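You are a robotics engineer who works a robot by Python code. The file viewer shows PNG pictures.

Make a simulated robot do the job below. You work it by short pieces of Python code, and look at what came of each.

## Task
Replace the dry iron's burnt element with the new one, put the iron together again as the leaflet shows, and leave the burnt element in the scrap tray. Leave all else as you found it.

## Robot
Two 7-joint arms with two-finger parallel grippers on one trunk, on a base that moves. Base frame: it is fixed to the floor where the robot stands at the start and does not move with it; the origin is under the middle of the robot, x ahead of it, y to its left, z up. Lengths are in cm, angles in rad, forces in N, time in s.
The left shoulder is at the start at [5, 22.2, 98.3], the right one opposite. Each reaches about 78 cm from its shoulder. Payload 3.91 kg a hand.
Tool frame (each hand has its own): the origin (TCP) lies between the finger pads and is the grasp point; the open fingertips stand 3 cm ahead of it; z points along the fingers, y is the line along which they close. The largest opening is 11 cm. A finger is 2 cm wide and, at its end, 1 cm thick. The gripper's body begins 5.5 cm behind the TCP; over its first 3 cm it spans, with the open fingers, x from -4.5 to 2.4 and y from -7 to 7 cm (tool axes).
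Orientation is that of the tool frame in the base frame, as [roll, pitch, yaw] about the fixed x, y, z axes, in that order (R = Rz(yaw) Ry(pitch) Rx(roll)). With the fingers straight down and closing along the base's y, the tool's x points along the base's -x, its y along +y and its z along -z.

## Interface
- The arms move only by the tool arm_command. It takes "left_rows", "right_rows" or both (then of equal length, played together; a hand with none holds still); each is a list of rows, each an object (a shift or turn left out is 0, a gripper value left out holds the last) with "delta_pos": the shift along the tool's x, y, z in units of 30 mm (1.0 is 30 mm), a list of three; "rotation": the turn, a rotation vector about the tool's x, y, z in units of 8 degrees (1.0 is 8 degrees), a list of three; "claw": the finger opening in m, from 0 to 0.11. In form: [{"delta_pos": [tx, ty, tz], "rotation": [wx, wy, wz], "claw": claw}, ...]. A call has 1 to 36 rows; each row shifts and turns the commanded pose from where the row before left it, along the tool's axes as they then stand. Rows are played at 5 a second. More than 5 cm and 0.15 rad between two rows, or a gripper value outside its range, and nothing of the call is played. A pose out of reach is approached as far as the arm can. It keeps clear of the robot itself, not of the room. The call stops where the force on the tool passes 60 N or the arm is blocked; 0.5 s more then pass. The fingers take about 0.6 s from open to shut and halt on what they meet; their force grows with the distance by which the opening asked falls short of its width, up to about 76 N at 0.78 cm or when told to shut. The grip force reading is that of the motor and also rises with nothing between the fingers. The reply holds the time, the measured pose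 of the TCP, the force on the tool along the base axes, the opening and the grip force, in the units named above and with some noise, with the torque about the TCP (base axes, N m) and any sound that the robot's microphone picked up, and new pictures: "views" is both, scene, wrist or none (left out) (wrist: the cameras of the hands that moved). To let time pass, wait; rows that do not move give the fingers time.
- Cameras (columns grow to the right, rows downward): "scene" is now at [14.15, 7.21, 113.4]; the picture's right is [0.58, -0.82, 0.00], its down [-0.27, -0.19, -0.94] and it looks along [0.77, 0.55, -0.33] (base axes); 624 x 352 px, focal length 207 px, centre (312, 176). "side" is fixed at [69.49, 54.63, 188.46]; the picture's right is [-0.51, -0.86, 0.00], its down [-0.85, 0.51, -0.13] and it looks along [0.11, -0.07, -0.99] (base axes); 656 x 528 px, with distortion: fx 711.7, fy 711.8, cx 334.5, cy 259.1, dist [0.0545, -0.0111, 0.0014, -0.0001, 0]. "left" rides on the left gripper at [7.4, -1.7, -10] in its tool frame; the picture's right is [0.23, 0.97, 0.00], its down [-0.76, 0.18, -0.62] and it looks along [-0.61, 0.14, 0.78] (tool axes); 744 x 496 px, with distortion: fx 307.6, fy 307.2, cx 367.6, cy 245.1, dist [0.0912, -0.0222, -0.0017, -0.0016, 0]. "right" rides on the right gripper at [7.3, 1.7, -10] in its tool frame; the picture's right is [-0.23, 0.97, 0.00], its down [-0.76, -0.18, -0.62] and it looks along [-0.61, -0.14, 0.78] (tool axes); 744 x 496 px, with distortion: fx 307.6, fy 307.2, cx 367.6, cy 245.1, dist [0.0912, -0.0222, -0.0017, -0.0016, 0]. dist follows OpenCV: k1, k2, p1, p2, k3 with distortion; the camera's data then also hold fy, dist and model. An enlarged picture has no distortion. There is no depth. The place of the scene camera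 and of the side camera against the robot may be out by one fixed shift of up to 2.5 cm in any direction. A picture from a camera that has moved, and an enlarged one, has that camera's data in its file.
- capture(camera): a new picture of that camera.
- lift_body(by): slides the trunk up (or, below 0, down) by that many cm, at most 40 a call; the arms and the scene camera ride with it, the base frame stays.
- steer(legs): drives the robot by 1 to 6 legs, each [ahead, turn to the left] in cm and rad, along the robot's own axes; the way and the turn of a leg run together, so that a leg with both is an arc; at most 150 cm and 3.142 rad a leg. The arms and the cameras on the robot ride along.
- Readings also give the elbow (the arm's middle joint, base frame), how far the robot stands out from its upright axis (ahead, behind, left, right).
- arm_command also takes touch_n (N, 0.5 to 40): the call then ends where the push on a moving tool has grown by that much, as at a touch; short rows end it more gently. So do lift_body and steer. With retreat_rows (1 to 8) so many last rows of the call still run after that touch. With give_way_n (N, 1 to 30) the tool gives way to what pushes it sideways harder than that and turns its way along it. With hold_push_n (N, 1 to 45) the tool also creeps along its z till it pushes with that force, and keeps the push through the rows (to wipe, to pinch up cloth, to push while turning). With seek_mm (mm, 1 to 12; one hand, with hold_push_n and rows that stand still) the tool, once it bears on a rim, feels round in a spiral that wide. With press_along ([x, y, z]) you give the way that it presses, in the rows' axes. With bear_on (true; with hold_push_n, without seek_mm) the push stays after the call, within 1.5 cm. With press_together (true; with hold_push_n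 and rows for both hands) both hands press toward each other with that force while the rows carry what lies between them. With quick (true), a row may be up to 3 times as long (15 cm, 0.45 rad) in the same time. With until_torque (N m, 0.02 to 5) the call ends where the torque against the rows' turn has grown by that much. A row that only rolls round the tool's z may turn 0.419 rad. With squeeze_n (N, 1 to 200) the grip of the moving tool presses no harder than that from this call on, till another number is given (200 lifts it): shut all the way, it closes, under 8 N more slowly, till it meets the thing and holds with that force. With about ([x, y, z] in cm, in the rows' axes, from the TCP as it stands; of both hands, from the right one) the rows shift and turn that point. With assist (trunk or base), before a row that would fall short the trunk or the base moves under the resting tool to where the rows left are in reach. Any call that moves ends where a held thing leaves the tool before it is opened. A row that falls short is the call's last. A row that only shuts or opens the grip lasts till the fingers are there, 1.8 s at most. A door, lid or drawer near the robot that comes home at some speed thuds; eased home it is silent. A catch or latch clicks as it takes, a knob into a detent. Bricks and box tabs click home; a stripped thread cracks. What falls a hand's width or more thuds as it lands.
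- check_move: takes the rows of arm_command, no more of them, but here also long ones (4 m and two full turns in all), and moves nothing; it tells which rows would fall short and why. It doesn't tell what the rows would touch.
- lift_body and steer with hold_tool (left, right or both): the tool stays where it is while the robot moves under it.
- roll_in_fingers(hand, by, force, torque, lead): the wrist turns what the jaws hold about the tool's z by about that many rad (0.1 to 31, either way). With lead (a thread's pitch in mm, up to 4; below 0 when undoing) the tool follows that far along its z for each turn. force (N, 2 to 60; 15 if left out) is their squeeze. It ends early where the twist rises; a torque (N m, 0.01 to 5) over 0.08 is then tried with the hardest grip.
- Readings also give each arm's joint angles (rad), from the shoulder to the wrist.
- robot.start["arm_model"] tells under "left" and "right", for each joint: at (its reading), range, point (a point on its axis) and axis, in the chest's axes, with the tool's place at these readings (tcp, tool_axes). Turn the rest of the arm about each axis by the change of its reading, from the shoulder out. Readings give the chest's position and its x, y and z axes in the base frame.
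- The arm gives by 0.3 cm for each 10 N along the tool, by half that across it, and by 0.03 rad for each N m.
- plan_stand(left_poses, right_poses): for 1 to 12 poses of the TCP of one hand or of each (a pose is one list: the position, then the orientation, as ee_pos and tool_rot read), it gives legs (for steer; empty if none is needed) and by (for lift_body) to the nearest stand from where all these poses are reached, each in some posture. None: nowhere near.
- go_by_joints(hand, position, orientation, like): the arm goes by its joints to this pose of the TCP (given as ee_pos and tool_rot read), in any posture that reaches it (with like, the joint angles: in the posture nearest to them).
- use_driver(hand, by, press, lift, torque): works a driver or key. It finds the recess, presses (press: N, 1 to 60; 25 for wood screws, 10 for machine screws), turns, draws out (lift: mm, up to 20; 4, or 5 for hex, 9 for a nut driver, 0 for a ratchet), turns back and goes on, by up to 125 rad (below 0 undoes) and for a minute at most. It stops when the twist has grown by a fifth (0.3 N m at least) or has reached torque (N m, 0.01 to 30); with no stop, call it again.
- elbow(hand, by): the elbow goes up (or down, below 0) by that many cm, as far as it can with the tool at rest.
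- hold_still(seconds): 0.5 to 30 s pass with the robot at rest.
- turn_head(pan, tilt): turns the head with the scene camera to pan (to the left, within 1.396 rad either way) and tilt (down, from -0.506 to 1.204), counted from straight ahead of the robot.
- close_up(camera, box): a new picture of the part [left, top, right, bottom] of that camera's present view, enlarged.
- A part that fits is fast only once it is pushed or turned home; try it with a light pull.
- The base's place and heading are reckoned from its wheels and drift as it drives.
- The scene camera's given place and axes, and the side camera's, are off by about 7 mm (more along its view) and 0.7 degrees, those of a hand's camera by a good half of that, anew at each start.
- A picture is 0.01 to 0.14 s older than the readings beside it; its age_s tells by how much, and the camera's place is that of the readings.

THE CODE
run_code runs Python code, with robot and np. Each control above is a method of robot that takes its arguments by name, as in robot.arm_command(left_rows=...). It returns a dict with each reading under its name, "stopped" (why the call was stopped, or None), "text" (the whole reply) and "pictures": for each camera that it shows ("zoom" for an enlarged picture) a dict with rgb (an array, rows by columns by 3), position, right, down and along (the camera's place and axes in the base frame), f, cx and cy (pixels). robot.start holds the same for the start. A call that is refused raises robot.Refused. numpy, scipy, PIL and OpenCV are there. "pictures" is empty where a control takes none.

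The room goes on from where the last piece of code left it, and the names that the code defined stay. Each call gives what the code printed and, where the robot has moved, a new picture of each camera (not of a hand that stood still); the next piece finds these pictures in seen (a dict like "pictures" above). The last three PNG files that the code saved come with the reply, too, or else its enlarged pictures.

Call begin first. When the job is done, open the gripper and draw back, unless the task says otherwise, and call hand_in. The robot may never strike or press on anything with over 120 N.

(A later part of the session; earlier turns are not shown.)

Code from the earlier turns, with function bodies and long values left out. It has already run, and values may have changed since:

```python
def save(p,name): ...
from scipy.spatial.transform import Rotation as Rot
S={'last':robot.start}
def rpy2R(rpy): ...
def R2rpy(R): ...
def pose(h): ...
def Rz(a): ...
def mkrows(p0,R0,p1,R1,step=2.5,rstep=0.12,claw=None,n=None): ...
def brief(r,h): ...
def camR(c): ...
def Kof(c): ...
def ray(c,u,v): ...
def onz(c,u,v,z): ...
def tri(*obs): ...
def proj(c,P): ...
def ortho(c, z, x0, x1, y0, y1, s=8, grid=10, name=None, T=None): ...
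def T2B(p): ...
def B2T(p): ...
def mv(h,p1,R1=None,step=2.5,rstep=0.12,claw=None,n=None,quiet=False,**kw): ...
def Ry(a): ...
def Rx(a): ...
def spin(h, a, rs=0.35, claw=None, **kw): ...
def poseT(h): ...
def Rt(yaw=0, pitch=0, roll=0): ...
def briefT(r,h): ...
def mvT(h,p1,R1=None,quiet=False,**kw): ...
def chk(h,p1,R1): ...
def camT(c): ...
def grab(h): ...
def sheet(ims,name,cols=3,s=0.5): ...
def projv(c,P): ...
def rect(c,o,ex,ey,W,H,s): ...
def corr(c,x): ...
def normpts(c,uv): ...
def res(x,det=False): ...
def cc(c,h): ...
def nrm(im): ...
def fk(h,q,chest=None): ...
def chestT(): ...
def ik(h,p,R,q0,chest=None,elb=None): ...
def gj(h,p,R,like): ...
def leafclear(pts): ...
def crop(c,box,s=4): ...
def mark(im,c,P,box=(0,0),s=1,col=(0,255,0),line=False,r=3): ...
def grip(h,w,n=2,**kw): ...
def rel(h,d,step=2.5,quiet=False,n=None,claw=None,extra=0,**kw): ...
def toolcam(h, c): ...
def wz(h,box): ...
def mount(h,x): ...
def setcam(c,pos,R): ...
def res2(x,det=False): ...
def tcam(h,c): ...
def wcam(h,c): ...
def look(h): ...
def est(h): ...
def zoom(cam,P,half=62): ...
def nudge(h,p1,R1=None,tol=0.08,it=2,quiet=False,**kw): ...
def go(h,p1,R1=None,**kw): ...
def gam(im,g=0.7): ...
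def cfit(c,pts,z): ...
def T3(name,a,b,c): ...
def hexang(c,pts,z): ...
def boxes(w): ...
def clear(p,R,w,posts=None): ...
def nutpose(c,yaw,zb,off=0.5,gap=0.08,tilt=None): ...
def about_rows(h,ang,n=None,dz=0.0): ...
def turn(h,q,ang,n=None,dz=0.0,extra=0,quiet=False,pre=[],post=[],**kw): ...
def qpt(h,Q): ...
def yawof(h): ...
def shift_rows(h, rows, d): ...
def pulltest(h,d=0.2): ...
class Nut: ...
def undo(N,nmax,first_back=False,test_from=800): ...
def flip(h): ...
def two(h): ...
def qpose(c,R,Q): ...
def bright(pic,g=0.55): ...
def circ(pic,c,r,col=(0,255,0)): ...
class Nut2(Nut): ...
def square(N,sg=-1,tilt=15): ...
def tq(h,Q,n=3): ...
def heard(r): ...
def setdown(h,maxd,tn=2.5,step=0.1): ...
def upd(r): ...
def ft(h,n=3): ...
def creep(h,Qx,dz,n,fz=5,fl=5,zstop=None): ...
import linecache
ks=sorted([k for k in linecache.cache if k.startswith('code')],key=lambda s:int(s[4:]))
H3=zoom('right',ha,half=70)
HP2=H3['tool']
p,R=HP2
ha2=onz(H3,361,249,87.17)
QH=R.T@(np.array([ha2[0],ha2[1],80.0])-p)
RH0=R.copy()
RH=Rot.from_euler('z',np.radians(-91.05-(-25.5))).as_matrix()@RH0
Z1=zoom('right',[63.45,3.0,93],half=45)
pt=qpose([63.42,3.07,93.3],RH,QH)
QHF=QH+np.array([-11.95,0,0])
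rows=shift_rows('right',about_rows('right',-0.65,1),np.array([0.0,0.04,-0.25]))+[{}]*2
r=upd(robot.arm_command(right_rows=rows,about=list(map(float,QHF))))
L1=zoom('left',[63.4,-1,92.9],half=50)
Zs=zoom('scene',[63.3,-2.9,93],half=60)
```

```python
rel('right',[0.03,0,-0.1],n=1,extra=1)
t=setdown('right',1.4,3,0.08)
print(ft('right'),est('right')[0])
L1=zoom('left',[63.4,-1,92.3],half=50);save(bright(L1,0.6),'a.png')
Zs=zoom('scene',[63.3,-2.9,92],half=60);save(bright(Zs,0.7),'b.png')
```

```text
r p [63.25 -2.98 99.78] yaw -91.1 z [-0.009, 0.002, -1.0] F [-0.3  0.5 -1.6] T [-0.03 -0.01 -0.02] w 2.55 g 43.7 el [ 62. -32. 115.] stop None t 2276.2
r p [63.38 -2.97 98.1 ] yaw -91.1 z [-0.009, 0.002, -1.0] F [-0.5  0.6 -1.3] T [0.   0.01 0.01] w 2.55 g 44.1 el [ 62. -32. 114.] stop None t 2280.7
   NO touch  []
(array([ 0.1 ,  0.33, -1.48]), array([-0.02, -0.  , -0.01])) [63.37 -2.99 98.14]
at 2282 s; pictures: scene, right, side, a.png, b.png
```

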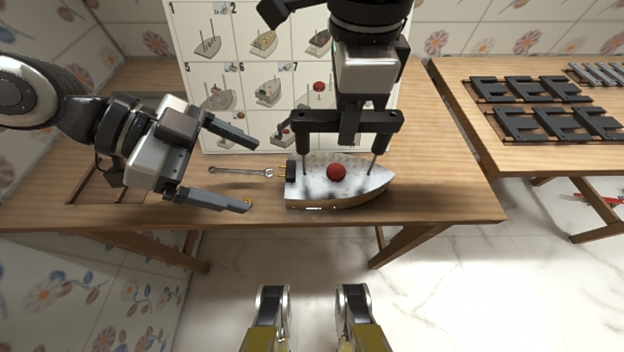

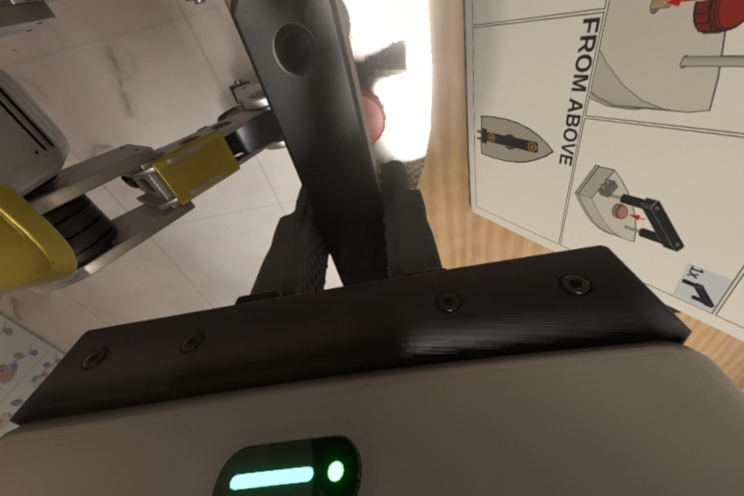

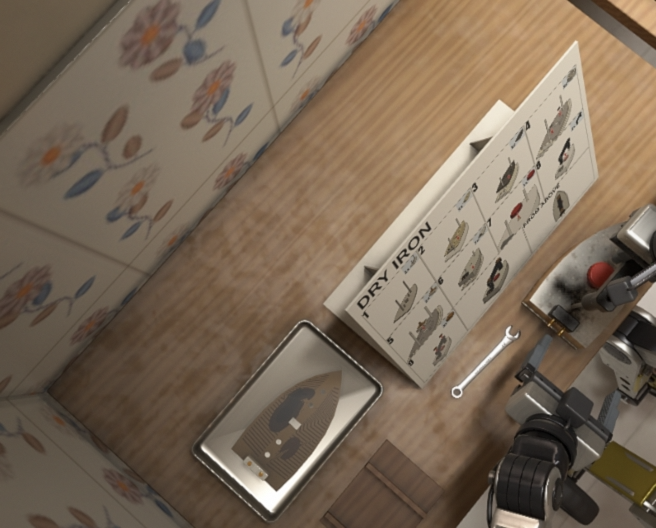

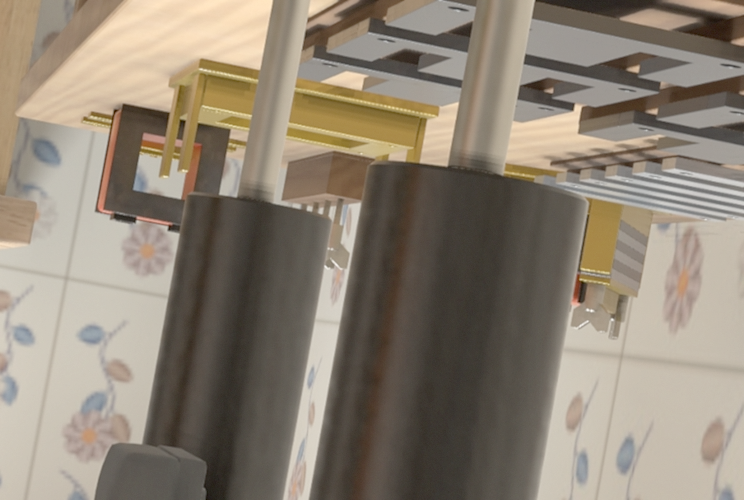

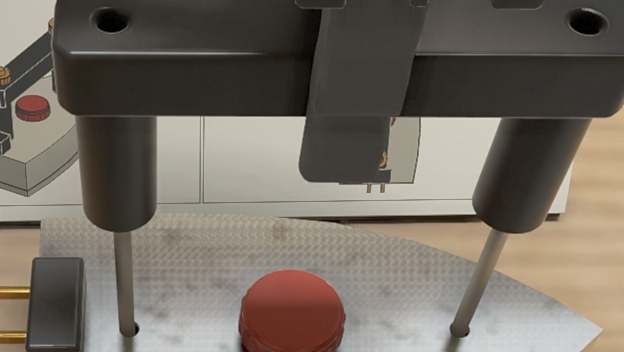

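```python
mvT('left',[59.2,17,94],Rt(-90,50),step=1.5)
for k in range(12):
    z=est('right')[0][2]
    if z<91.9: break
    f,t=ft('right',1)
    d=[np.clip(f[0]*0.02,-0.06,0.06),np.clip(f[1]*0.02,-0.06,0.06),max(-1.5,91.7-z)]
    r=rel('right',d,step=0.2,touch_n=4,quiet=True)
    print(est('right')[0],ft('right',1),r['stopped'] is not None)
t=setdown('right',0.9,4,0.08)
print(ft('right'),est('right')[0])
L1=zoom('left',[63.4,-1,88],half=110);save(bright(L1,0.6),'a.png')
Zs=zoom('scene',[63.3,-2.9,88],half=70);save(bright(Zs,0.7),'b.png')
```

```text
l p [59.2 17.1 94.1] yaw -89.9 z [0.001, -0.767, -0.642] F [ 0.1 -0.  -0.7] T [-0.04  0.01 -0.01] w 10.05 g 0.1 el [ 40.  53. 109.] stop None t 2283.3
[63.28 -3.03 96.53] (array([ 0.09,  0.01, -1.4 ]), array([ 0.01, -0.01,  0.01])) False
[63.25 -2.89 95.12] (array([ 0.29, -0.95, -1.69]), array([-0.02,  0.01, -0.04])) False
[63.45 -2.92 93.6 ] (array([-0.4 , -0.16, -1.68]), array([ 0.02,  0.03, -0.03])) False
[63.32 -2.99 92.17] (array([ 0.45, -0.27, -1.92]), array([0.03, 0.01, 0.03])) False
[63.32 -2.95 91.66] (array([ 0.16,  0.26, -1.42]), array([-0.03,  0.  ,  0.02])) False
r p [63.32 -2.91 91.17] yaw -91.4 z [-0.009, -0.001, -1.0] F [-0.1  0.6 -0.9] T [-0.06  0.   -0.02] w 2.55 g 43.7 el [ 62. -32. 110.] stop None t 2300.0
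   touched stopped in row 9 (right hand): the force on the tool changed []
(array([ 0.03, -0.04, -1.  ]), array([-0.03,  0.  , -0.  ])) [63.3  -2.95 91.17]
at 2302 s; pictures: scene, right, left, side, a.png, b.png
```

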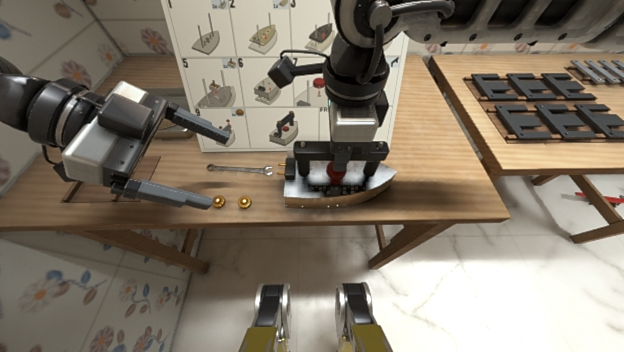

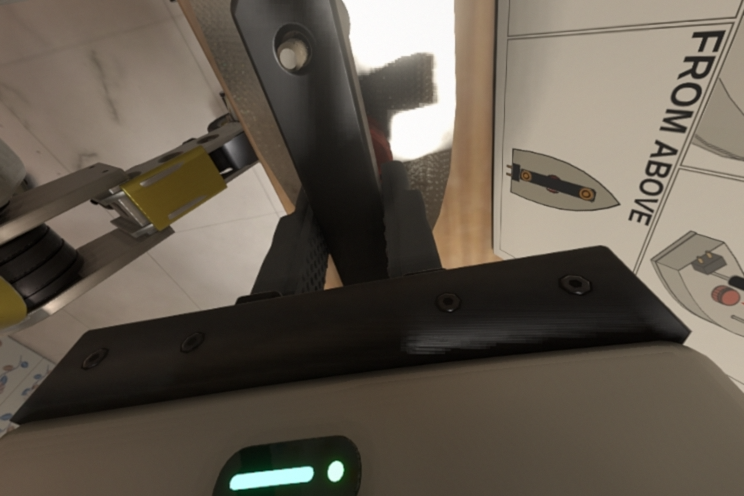

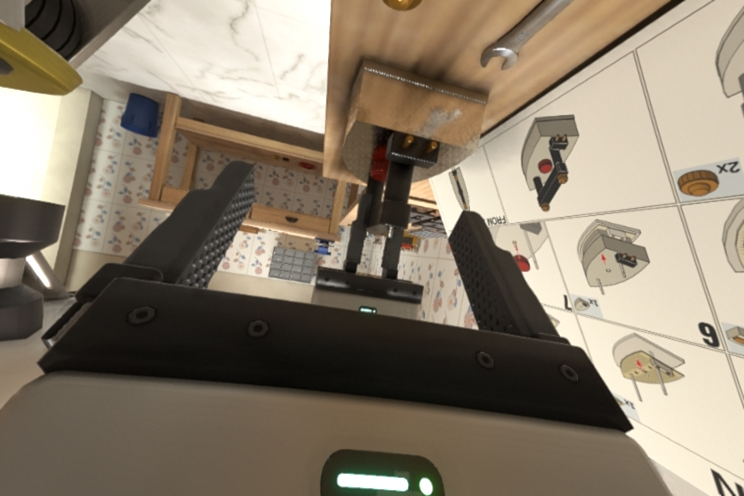

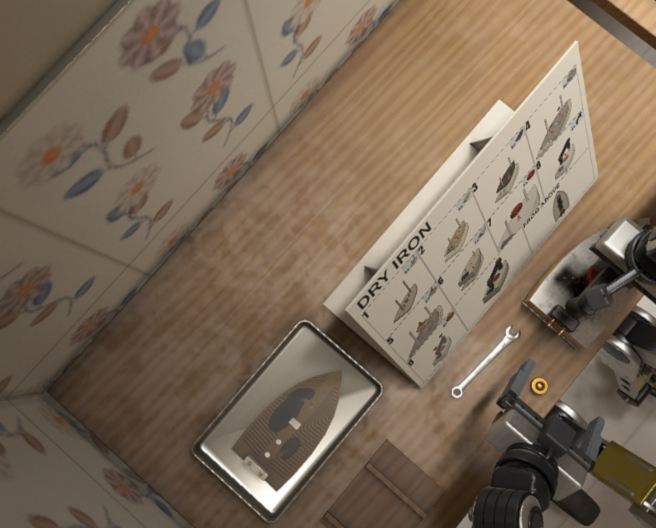

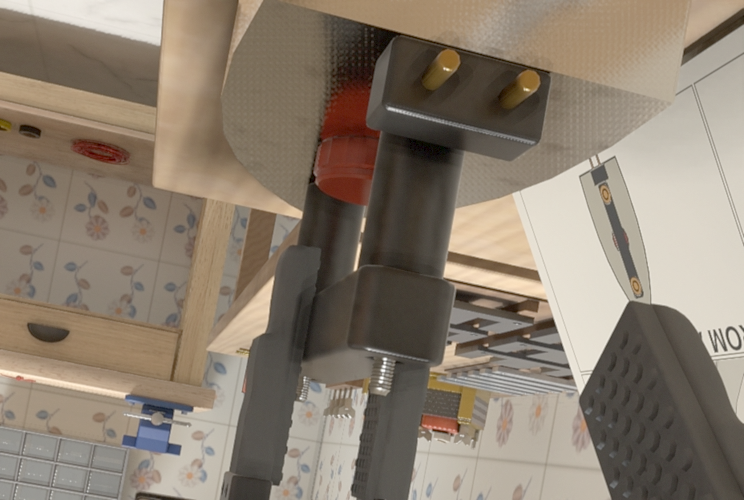

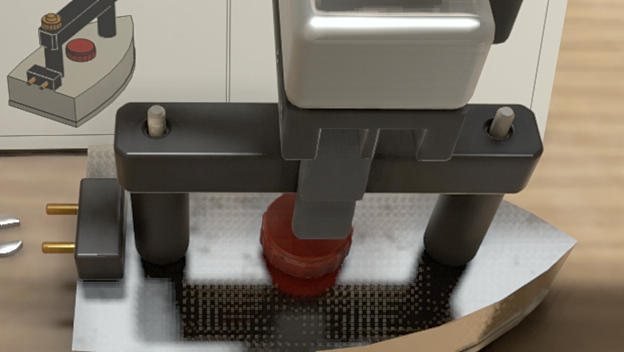

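```python
for i in range(3):
    r=rel('right',[0,0,-0.1],n=1,extra=2,quiet=True);f,t=ft('right',1);print(poseT('right')[0],f,t)
    if f[2]>2: break
grip('right',0.05,2)
rel('right',[0,0,8],step=1.2)
mvT('left',[57,28,100],Rt(-90,20),step=2.5,claw=0.05)
mvT('left',[52,36,103],Rt(-60),step=2.5)
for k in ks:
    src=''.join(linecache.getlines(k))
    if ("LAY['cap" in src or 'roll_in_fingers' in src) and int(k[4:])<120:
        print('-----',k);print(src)
mvT('right',[59.3,14.4,100],Rt(0),step=2.5,claw=0.036)
go('right',[59.3,14.4,87],Rt(0),step=2)
Z1=zoom('right',[59.3,14.4,80.6],half=50);save(bright(Z1,0.8),'a.png')
```

```text
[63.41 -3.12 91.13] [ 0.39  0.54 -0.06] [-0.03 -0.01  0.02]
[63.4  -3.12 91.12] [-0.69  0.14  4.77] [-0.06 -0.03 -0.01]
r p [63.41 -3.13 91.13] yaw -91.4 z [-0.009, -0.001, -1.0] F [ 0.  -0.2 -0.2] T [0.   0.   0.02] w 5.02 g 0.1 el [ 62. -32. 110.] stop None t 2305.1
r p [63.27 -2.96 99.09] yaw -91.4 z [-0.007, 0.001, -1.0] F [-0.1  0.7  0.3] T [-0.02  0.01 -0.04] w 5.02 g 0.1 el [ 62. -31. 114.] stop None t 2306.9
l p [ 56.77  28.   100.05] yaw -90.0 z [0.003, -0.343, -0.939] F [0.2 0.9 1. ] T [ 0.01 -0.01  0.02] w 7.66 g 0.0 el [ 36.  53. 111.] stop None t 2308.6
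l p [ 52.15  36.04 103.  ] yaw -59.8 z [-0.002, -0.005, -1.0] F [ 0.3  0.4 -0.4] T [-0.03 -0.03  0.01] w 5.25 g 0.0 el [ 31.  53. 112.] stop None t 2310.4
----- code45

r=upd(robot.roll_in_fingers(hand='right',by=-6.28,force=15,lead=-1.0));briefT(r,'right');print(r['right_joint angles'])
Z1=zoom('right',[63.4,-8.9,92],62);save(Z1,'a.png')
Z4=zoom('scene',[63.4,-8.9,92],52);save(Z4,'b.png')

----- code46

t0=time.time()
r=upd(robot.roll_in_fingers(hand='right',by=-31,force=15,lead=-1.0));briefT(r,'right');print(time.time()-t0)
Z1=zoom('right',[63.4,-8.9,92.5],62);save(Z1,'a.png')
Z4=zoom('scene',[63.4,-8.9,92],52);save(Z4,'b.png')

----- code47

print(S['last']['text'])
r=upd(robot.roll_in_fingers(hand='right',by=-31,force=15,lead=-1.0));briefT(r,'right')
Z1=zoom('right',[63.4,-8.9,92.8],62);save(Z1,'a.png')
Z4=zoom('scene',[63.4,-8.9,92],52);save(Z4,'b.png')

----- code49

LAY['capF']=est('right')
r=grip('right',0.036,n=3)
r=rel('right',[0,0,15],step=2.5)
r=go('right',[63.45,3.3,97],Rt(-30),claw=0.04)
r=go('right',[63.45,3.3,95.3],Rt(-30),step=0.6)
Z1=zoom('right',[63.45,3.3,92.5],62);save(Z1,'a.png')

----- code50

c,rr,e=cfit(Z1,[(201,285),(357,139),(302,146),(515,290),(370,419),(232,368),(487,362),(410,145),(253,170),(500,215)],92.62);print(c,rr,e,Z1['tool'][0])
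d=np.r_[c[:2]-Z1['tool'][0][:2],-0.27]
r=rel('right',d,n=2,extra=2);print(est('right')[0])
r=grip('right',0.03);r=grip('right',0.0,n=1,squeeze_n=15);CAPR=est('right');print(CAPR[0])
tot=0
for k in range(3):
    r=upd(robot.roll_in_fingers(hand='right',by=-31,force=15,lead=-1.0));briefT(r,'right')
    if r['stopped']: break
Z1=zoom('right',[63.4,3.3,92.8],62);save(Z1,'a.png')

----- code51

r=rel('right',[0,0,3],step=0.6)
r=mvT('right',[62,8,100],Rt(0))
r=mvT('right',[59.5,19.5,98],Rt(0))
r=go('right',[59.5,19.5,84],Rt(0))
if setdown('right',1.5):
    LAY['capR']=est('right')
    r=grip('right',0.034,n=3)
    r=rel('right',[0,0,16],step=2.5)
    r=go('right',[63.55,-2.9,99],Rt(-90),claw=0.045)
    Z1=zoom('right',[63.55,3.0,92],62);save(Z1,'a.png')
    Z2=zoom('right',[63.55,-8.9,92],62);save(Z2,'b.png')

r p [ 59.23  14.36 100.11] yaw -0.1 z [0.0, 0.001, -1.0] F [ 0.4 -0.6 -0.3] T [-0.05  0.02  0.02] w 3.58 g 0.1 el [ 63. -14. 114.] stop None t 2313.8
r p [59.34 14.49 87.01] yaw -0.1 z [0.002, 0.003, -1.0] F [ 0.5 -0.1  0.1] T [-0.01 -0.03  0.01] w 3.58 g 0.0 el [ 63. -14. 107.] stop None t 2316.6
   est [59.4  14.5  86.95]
at 2317 s; pictures: scene, right, left, side, a.png
```

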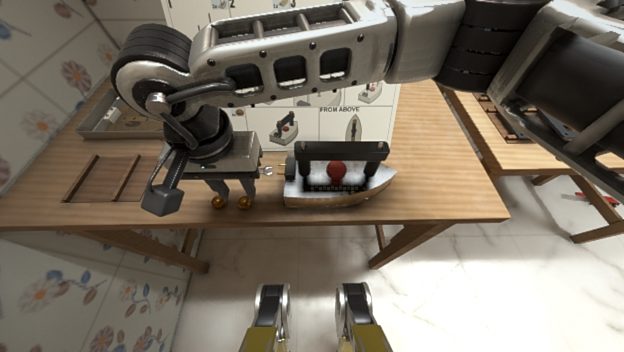

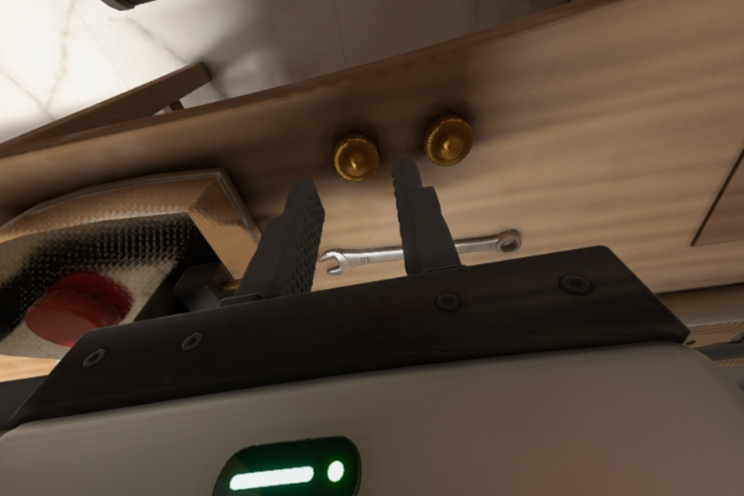

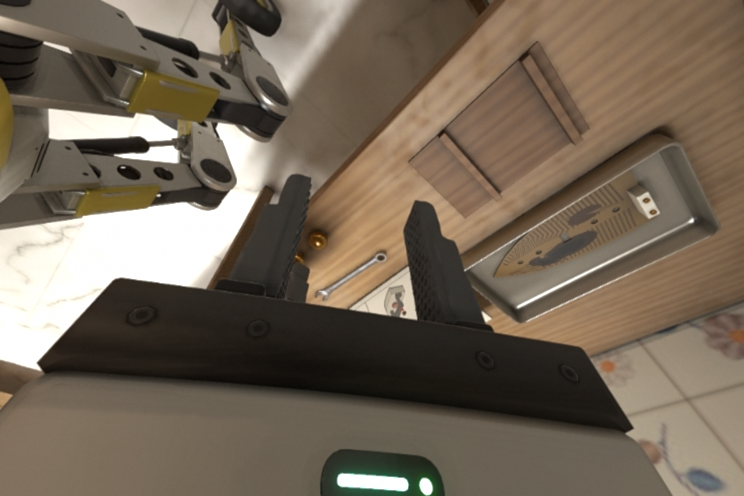

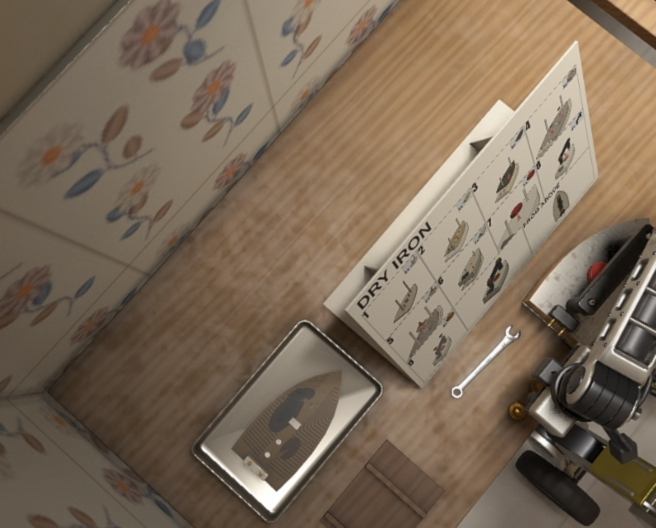

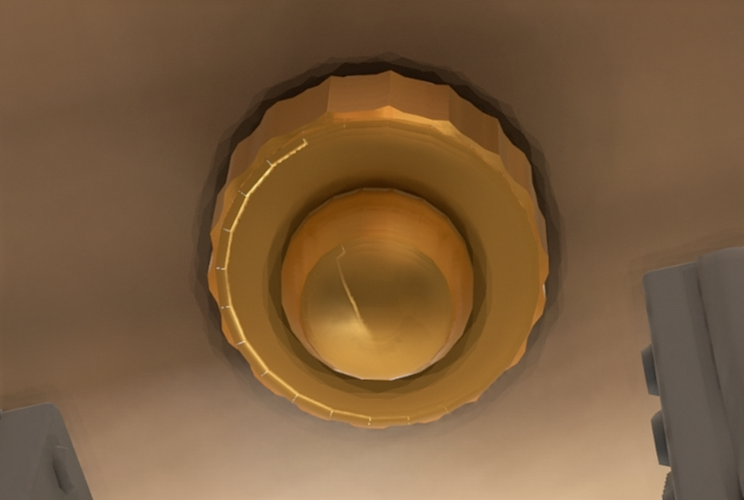

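```python
cp=[(221,268),(244,193),(306,143),(226,305),(268,378),(330,412),(371,421),(449,135),(537,280),(497,380)]
for z in (80.6,80.8): print(cfit(Z1,cp,z))
print(cfit(Z1,[(391,71),(330,78),(449,84),(279,102),(498,118),(238,145)],80.0))
c=cfit(Z1,cp,80.8)[0]
go('right',[c[0],c[1],83.17],Rt(0),step=0.7,touch_n=3)
grip('right',0.03,1);grip('right',0.0,2,squeeze_n=20)
Z2=zoom('right',[c[0],c[1],80.6],half=55);save(bright(Z2,0.8),'a.png');print(Z2['tool'][0])
```

```text
(array([59.56, 14.41, 80.6 ]), np.float64(1.191), 0.015)
(array([59.47, 14.43, 80.8 ]), np.float64(1.177), 0.015)
(array([59.5 , 14.42, 80.  ]), np.float64(1.292), 0.004)
r p [59.47 14.39 83.05] yaw -0.1 z [-0.008, 0.002, -1.0] F [ 0.1  0.3 -0.4] T [-0.01 -0.02  0.  ] w 3.58 g 0.0 el [ 62. -14. 106.] stop None t 2319.7
   est [59.42 14.49 83.09]
r p [59.47 14.39 83.04] yaw -0.1 z [-0.008, 0.002, -1.0] F [ 0.6 -0.2  0.2] T [-0.01 -0.03  0.03] w 3.05 g 0.1 el [ 62. -14. 106.] stop None t 2320.3
r p [59.47 14.39 83.04] yaw -0.1 z [-0.008, 0.002, -1.0] F [0.3 0.1 0.2] T [ 0.   -0.02 -0.03] w 2.32 g 14.5 el [ 62. -14. 106.] stop None t 2321.5
[59.42 14.49 83.08]
at 2322 s; pictures: scene, right, side, a.png
```

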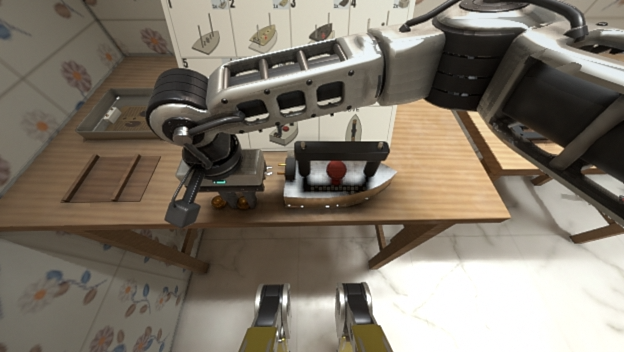

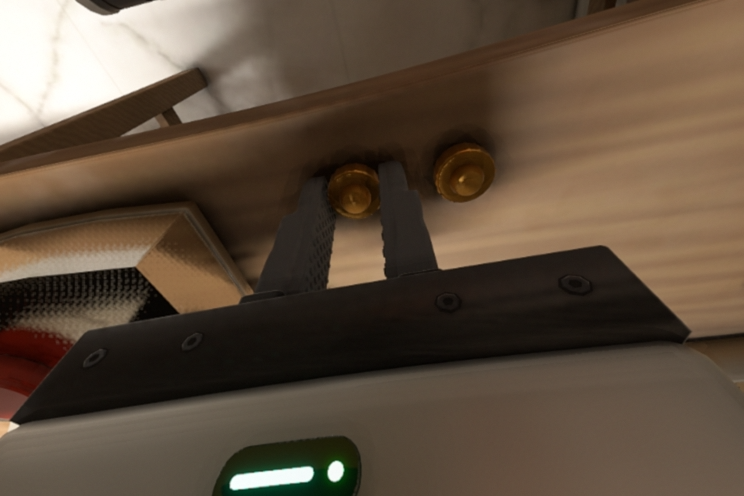

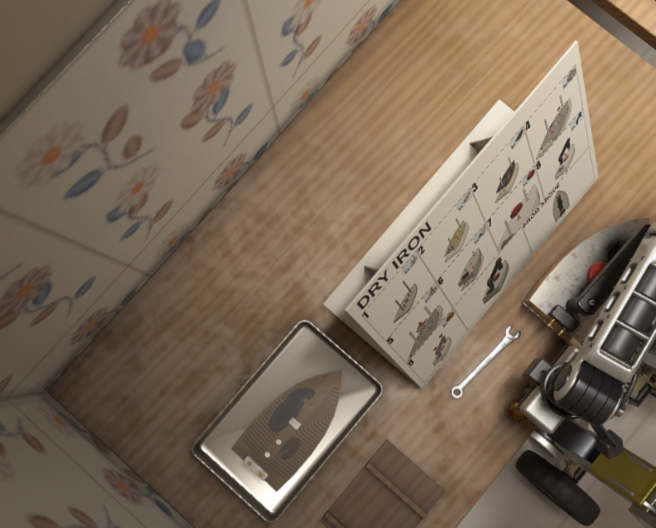

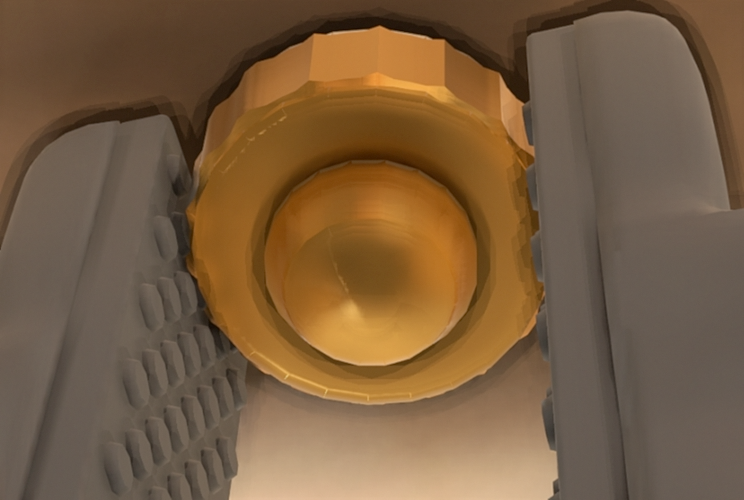

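```python
cb=cfit(Z2,[(380,26),(445,38),(314,34),(253,62),(500,72),(209,120)],80.0);ct=cfit(Z2,[(370,401),(290,379),(450,387),(255,353),(412,399),(200,240),(290,108),(379,92),(445,103)],80.8);print(cb,ct)
p,RCp=Z2['tool'];cc_=(cb[0]+ct[0])/2;QN=RCp.T@(np.array([cc_[0],cc_[1],80.0])-p);print(QN)
rel('right',[0,0,2],step=0.7)
rel('right',[0,0,15],step=2)
pt=qpose([63.2,-8.95,96.5],Rt(0),QN)
mvT('right',[pt[0],pt[1],100],Rt(0),step=2)
go('right',pt,Rt(0),step=0.7)
Z1=zoom('right',[63.2,-8.95,93],half=45);save(bright(Z1,0.6),'c.png')
mvT('left',[58,24,100],Rt(-90,20),step=2.5,claw=0.1)
mvT('left',[59.2,13,93.5],Rt(-90,50),step=1.5,touch_n=6)
```

```text
(array([59.4 , 14.46, 80.  ]), np.float64(1.273), 0.008) (array([59.41, 14.49, 80.8 ]), np.float64(1.183), 0.008)
[-0.01 -0.02  3.08]
r p [59.49 14.52 85.15] yaw -0.2 z [-0.006, 0.002, -1.0] F [ 0.1 -0.8 -0.7] T [-0.02 -0.02 -0.01] w 2.32 g 14.3 el [ 63. -14. 106.] stop None t 2322.4
r p [ 59.37  14.67 100.21] yaw -0.1 z [-0.006, -0.001, -1.0] F [-0.1 -0.3 -1. ] T [-0.   -0.01  0.02] w 2.32 g 14.3 el [ 63. -14. 115.] stop None t 2324.4
r p [63.41 -9.25 99.99] yaw -0.0 z [0.003, -0.002, -1.0] F [-0.1 -0.7  0. ] T [-0.01 -0.01  0.02] w 2.32 g 14.6 el [ 59. -37. 114.] stop None t 2327.3
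r p [63.33 -8.98 99.47] yaw 0.0 z [-0.01, -0.004, -1.0] F [ 0.1 -0.1  0.3] T [-0.01 -0.01  0.06] w 2.32 g 14.5 el [ 59. -37. 114.] stop None t 2328.8
   est [63.37 -8.96 99.47]
l p [ 58.08  24.22 100.04] yaw -89.8 z [0.001, -0.346, -0.938] F [-0.2 -0.   0.2] T [-0.   -0.01 -0.01] w 10.01 g 0.0 el [ 41.  53. 110.] stop None t 2330.6
l p [59.02 12.87 93.47] yaw -90.1 z [-0.001, -0.767, -0.642] F [-0.7  0.2 -0.2] T [-0.05 -0.   -0.01] w 10.01 g 0.0 el [ 44.  52. 107.] stop None t 2336.3
at 2336 s; pictures: scene, right, left, side, c.png
```

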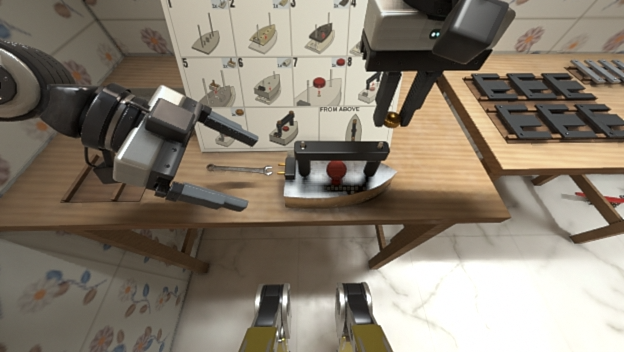

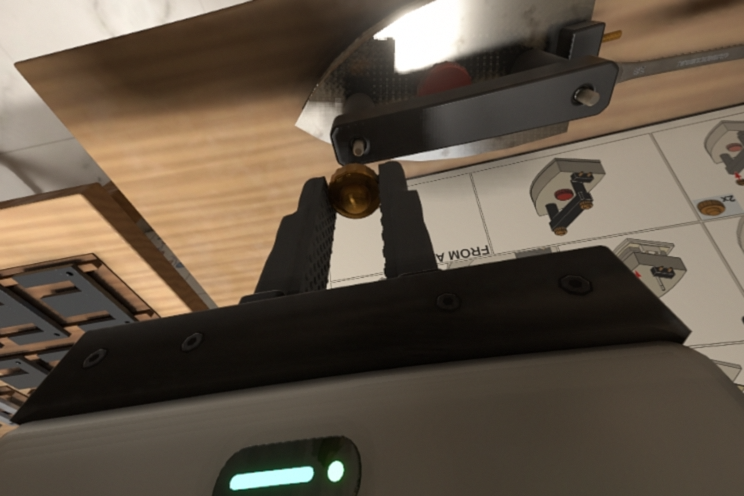

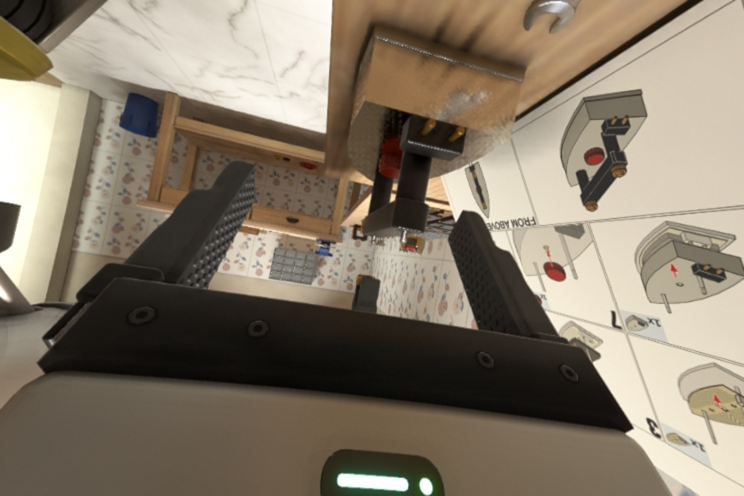

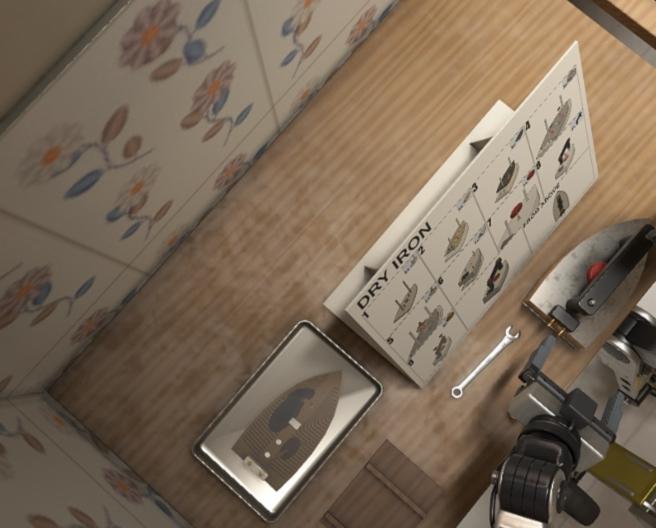

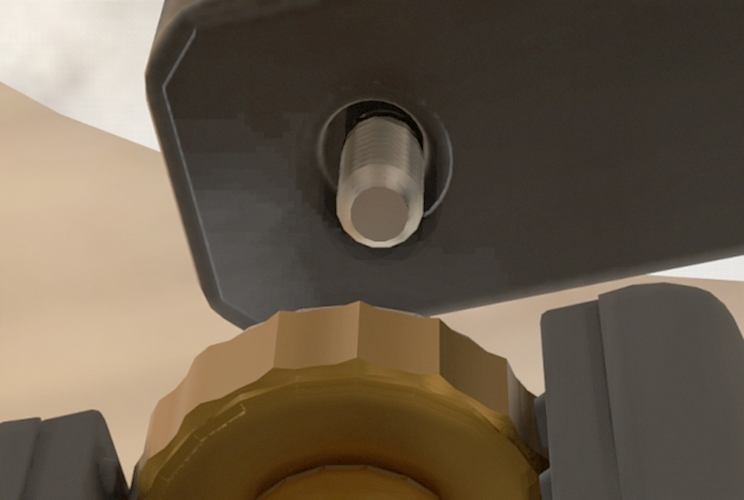

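```python
Ps=onz(Z1,380,213,92.6);p,R=Z1['tool'];print(Ps,p+R@QN)
pt=qpose([Ps[0],Ps[1],93.05],Rt(0),QN)
go('right',pt,Rt(0),step=0.5,touch_n=3)
p,R=est('right');print(p+R@QN)
L1=zoom('left',[63.2,-8.95,92.9],half=25);save(bright(L1,0.6),'a.png')
Z2=zoom('right',[63.2,-8.95,92.6],half=55);save(bright(Z2,0.6),'b.png')
Zs=zoom('scene',[63.2,-8.95,92.8],half=25);save(bright(Zs,0.7),'c.png')
```

```text
[63.13 -8.88 92.6 ] [63.35 -8.99 96.39]
r p [63.21 -8.81 96.02] yaw -0.0 z [-0.0, -0.003, -1.0] F [0.3 0.9 0.9] T [-0.02  0.01  0.  ] w 2.32 g 14.4 el [ 59. -37. 112.] stop None t 2339.1
   est [63.22 -8.82 96.04]
[63.24 -8.85 92.96]
at 2339 s; pictures: scene, right, side, a.png, b.png, c.png
```

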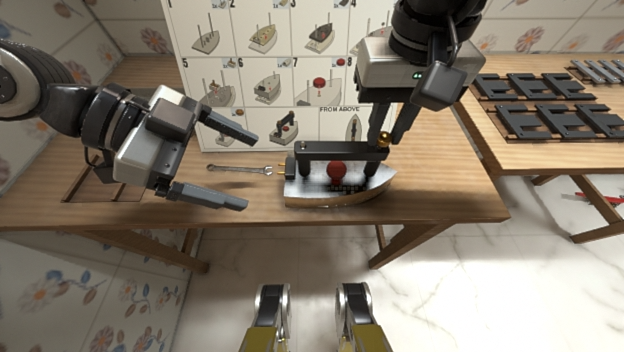

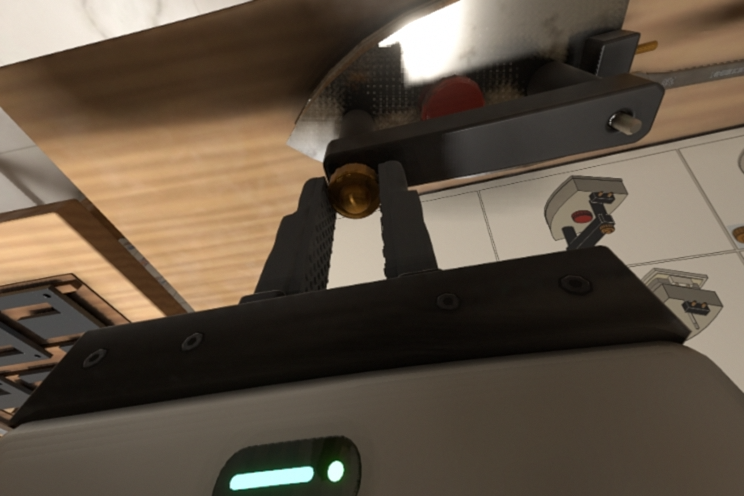

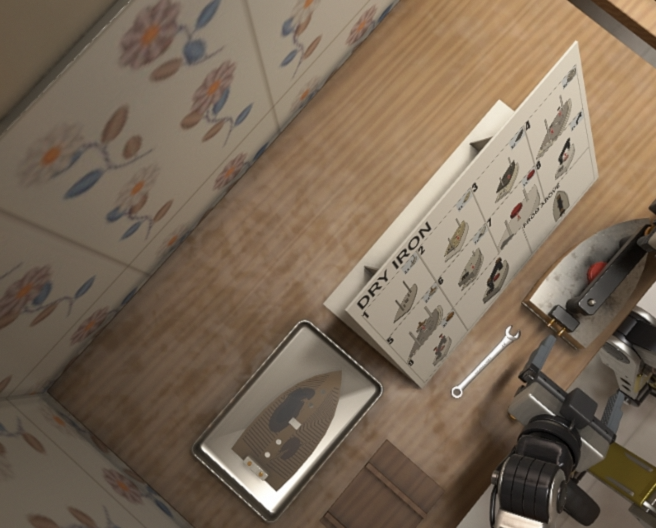

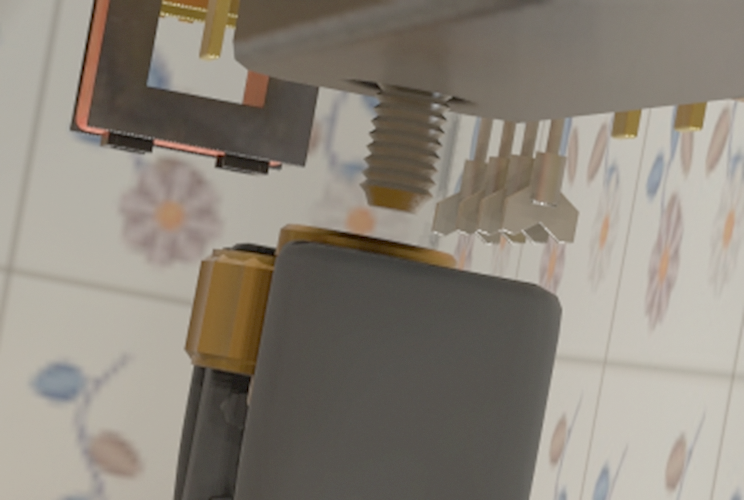

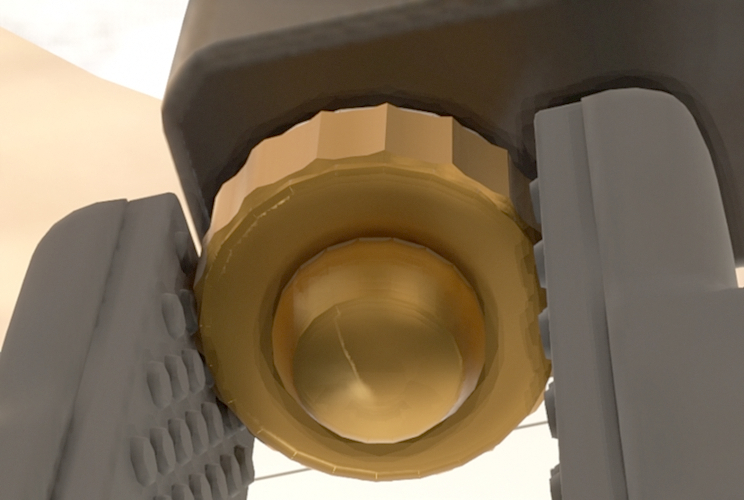

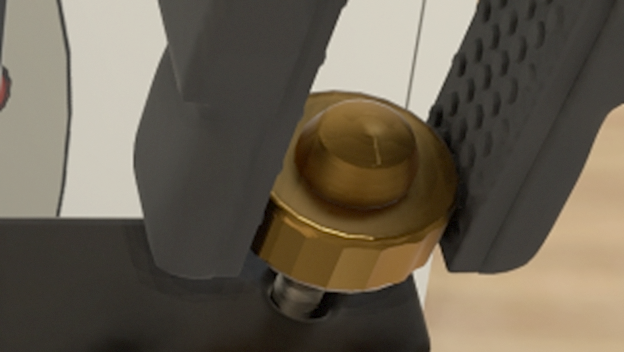

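```python
rel('right',[0.12,-0.03,0.0],n=1,extra=2)
L1=zoom('left',[63.2,-8.95,92.9],half=25);save(bright(L1,0.6),'a.png')
Z2=zoom('right',[63.3,0,91.8],half=150);save(bright(Z2,0.6),'b.png')
p,R=est('right');print(p+R@QN)
```

```text
r p [63.29 -9.01 96.1 ] yaw -0.0 z [-0.0, -0.003, -1.0] F [ 0.3 -0.9  0.1] T [-0.01 -0.03 -0.03] w 2.32 g 14.3 el [ 59. -37. 112.] stop None t 2339.8
[63.31 -8.92 93.03]
at 2340 s; pictures: scene, side, a.png, b.png
```

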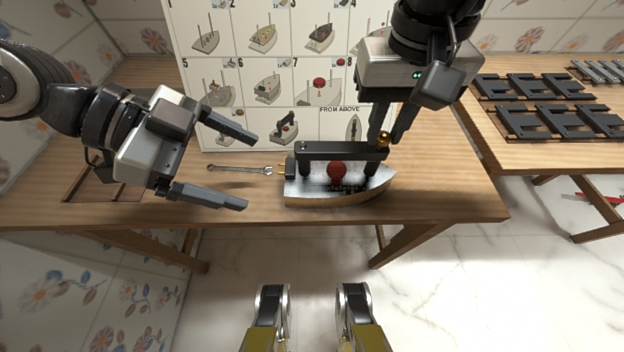

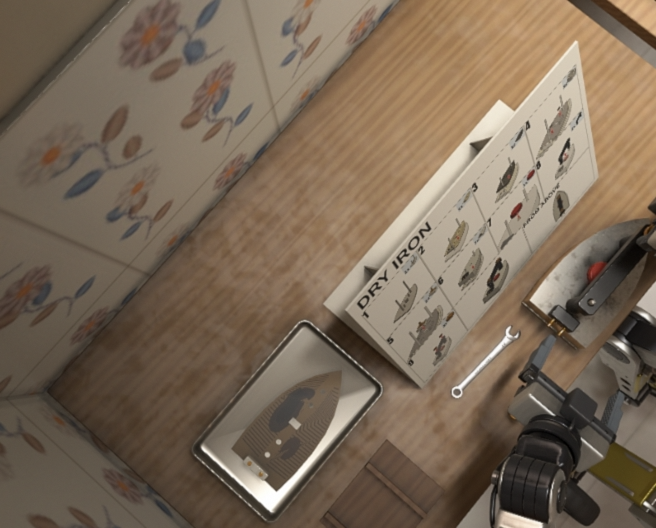

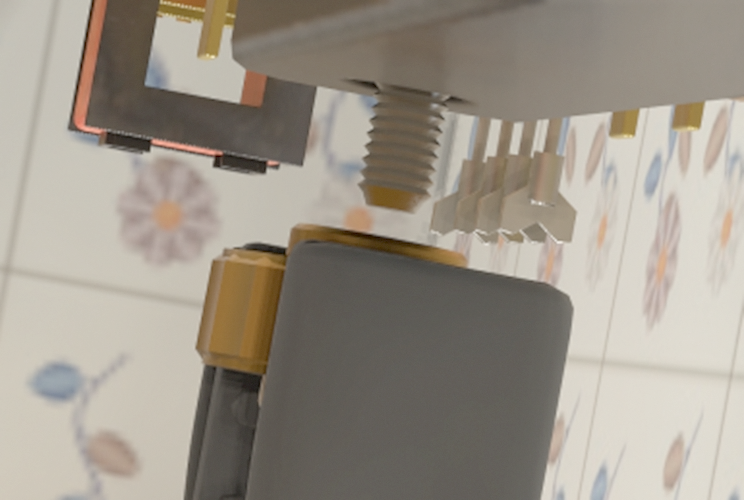

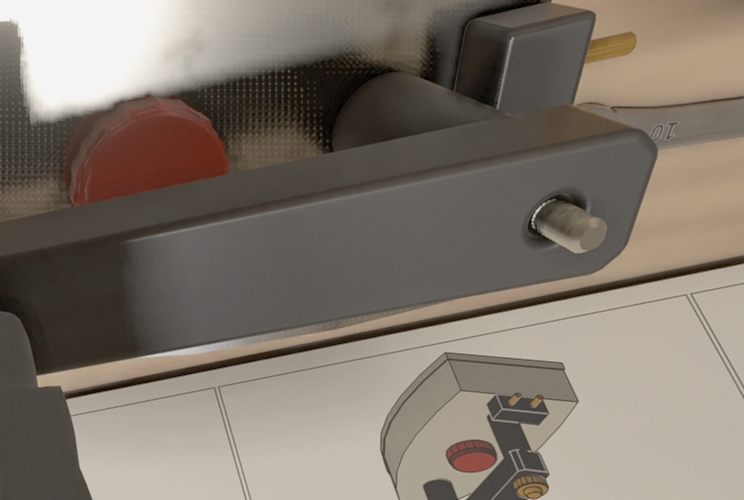

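```python
rel('right',[0.03,0,-0.1],n=1,extra=1)
creep('right',QN,-0.08,14,fz=2.5,fl=3.5,zstop=92.05)
L1=zoom('left',[63.2,-8.95,92.6],half=25);save(bright(L1,0.6),'a.png')
```

```text
r p [63.24 -8.85 95.98] yaw -0.0 z [-0.0, -0.003, -1.0] F [ 0.6  0.1 -0.3] T [-0.02  0.02  0.01] w 2.32 g 14.2 el [ 59. -37. 112.] stop None t 2340.4
[63.23 -8.83 92.74] [ 0.07  0.04 -0.17] [0.   0.   0.03]
[63.23 -8.83 92.74] [ 0.18  0.22 -0.47] [-0.    0.02 -0.02]
[63.22 -8.87 92.64] [ 0.09 -0.09 -0.19] [ 0.02 -0.01 -0.03]
[63.27 -8.92 92.53] [ 0.03 -0.94  0.09] [0. 0. 0.]
[63.27 -8.92 92.52] [-0.14 -0.42 -0.15] [-0.04 -0.01  0.01]
[63.28 -8.91 92.43] [ 0.37 -0.92 -0.08] [-0.03 -0.02 -0.01]
[63.28 -8.92 92.43] [ 0.27 -0.83  0.05] [ 0.    0.03 -0.01]
[63.28 -8.91 92.29] [ 0.45 -1.16 -0.86] [-0.02 -0.   -0.04]
[63.26 -8.93 92.23] [ 0.39 -0.47  2.27] [-0.04  0.   -0.05]
[63.27 -8.92 92.24] [-0.38 -1.14  4.79] [-0.01 -0.05 -0.08]
at 2357 s; pictures: scene, right, side, a.png
```

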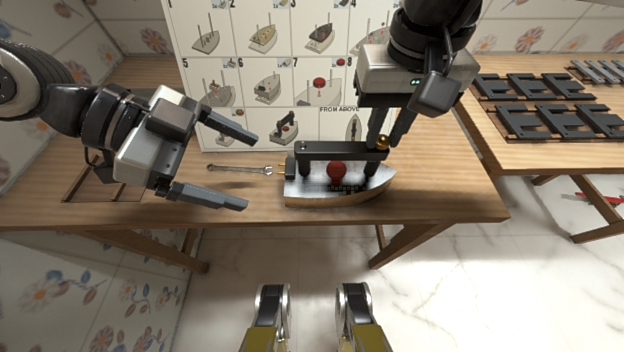

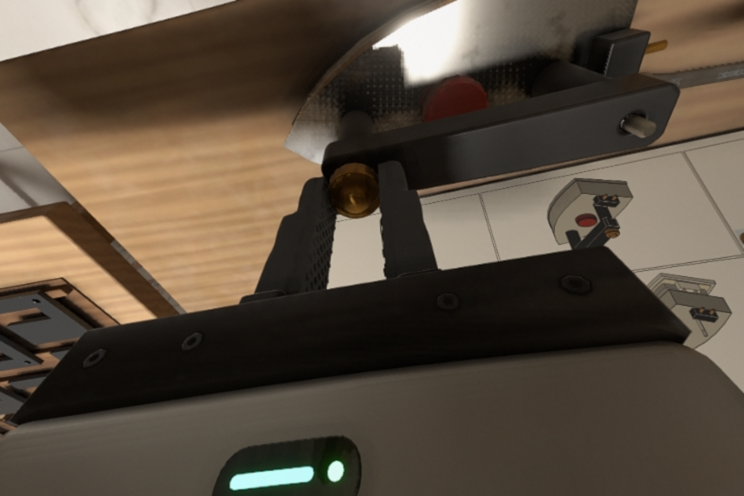

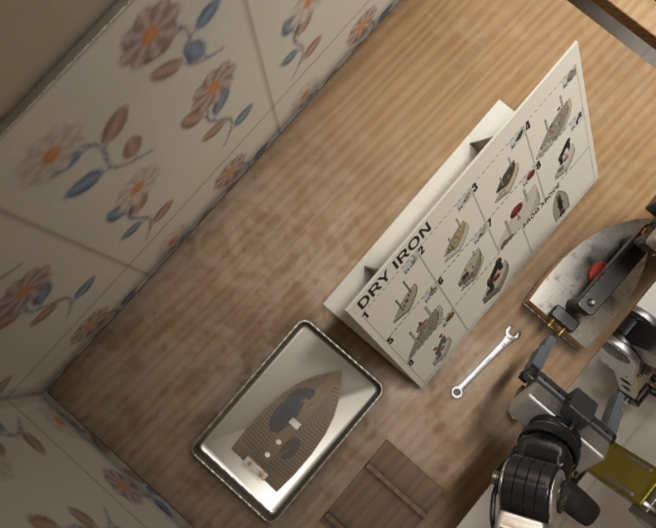

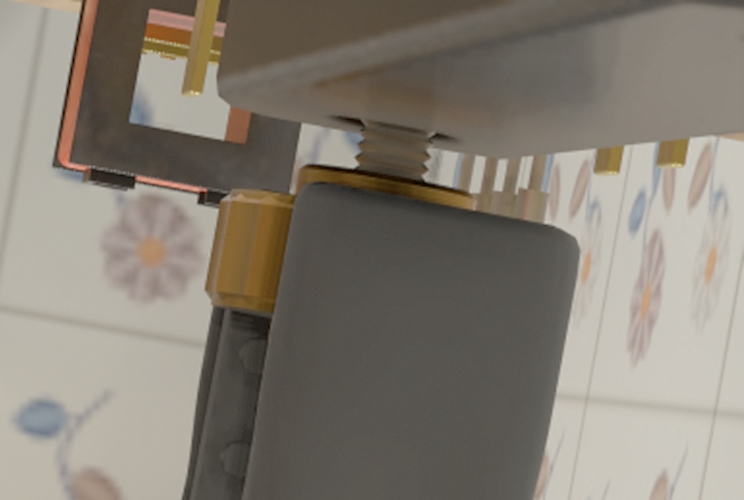

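```python
r=turn('right',QN,-90,dz=-0.025,extra=2,until_torque=0.15)
print(ft('right',1))
for i in range(4):
    r=rel('right',[0,0,0.1],n=1,extra=2,quiet=True);f,t=ft('right',1);print(est('right')[0],f)
    if f[2]<-2.5: break
rel('right',[0,0,-0.12],n=1,extra=2)
print(ft('right',1),S['last']['right_joint angles'])
```

```text
r p [63.11 -9.15 95.41] yaw -89.9 z [0.001, -0.012, -1.0] F [-2.9 -2.7  4.1] T [-0.   -0.03  0.03] w 2.27 g 19.8 el [ 59. -37. 112.] stop None t 2360.5
(array([-2.79, -3.77,  4.44]), array([ 0.  , -0.02,  0.02]))
[63.19 -9.16 95.42] [-2.46 -2.75  1.92]
[63.2  -9.16 95.42] [-2.22 -2.23 -0.6 ]
[63.2  -9.16 95.42] [-1.83 -2.23 -2.79]
r p [63.12 -9.15 95.41] yaw -89.9 z [0.001, -0.012, -1.0] F [-0.6 -3.3 -0.5] T [-0.04 -0.01 -0.01] w 2.27 g 20.0 el [ 59. -37. 112.] stop None t 2365.3
(array([-2.05, -2.22, -0.46]), array([-0.02, -0.06,  0.  ])) [1.655, 0.651, -1.51, 2.136, -1.456, 1.641, -0.082]
at 2366 s; pictures: scene, right, side
```

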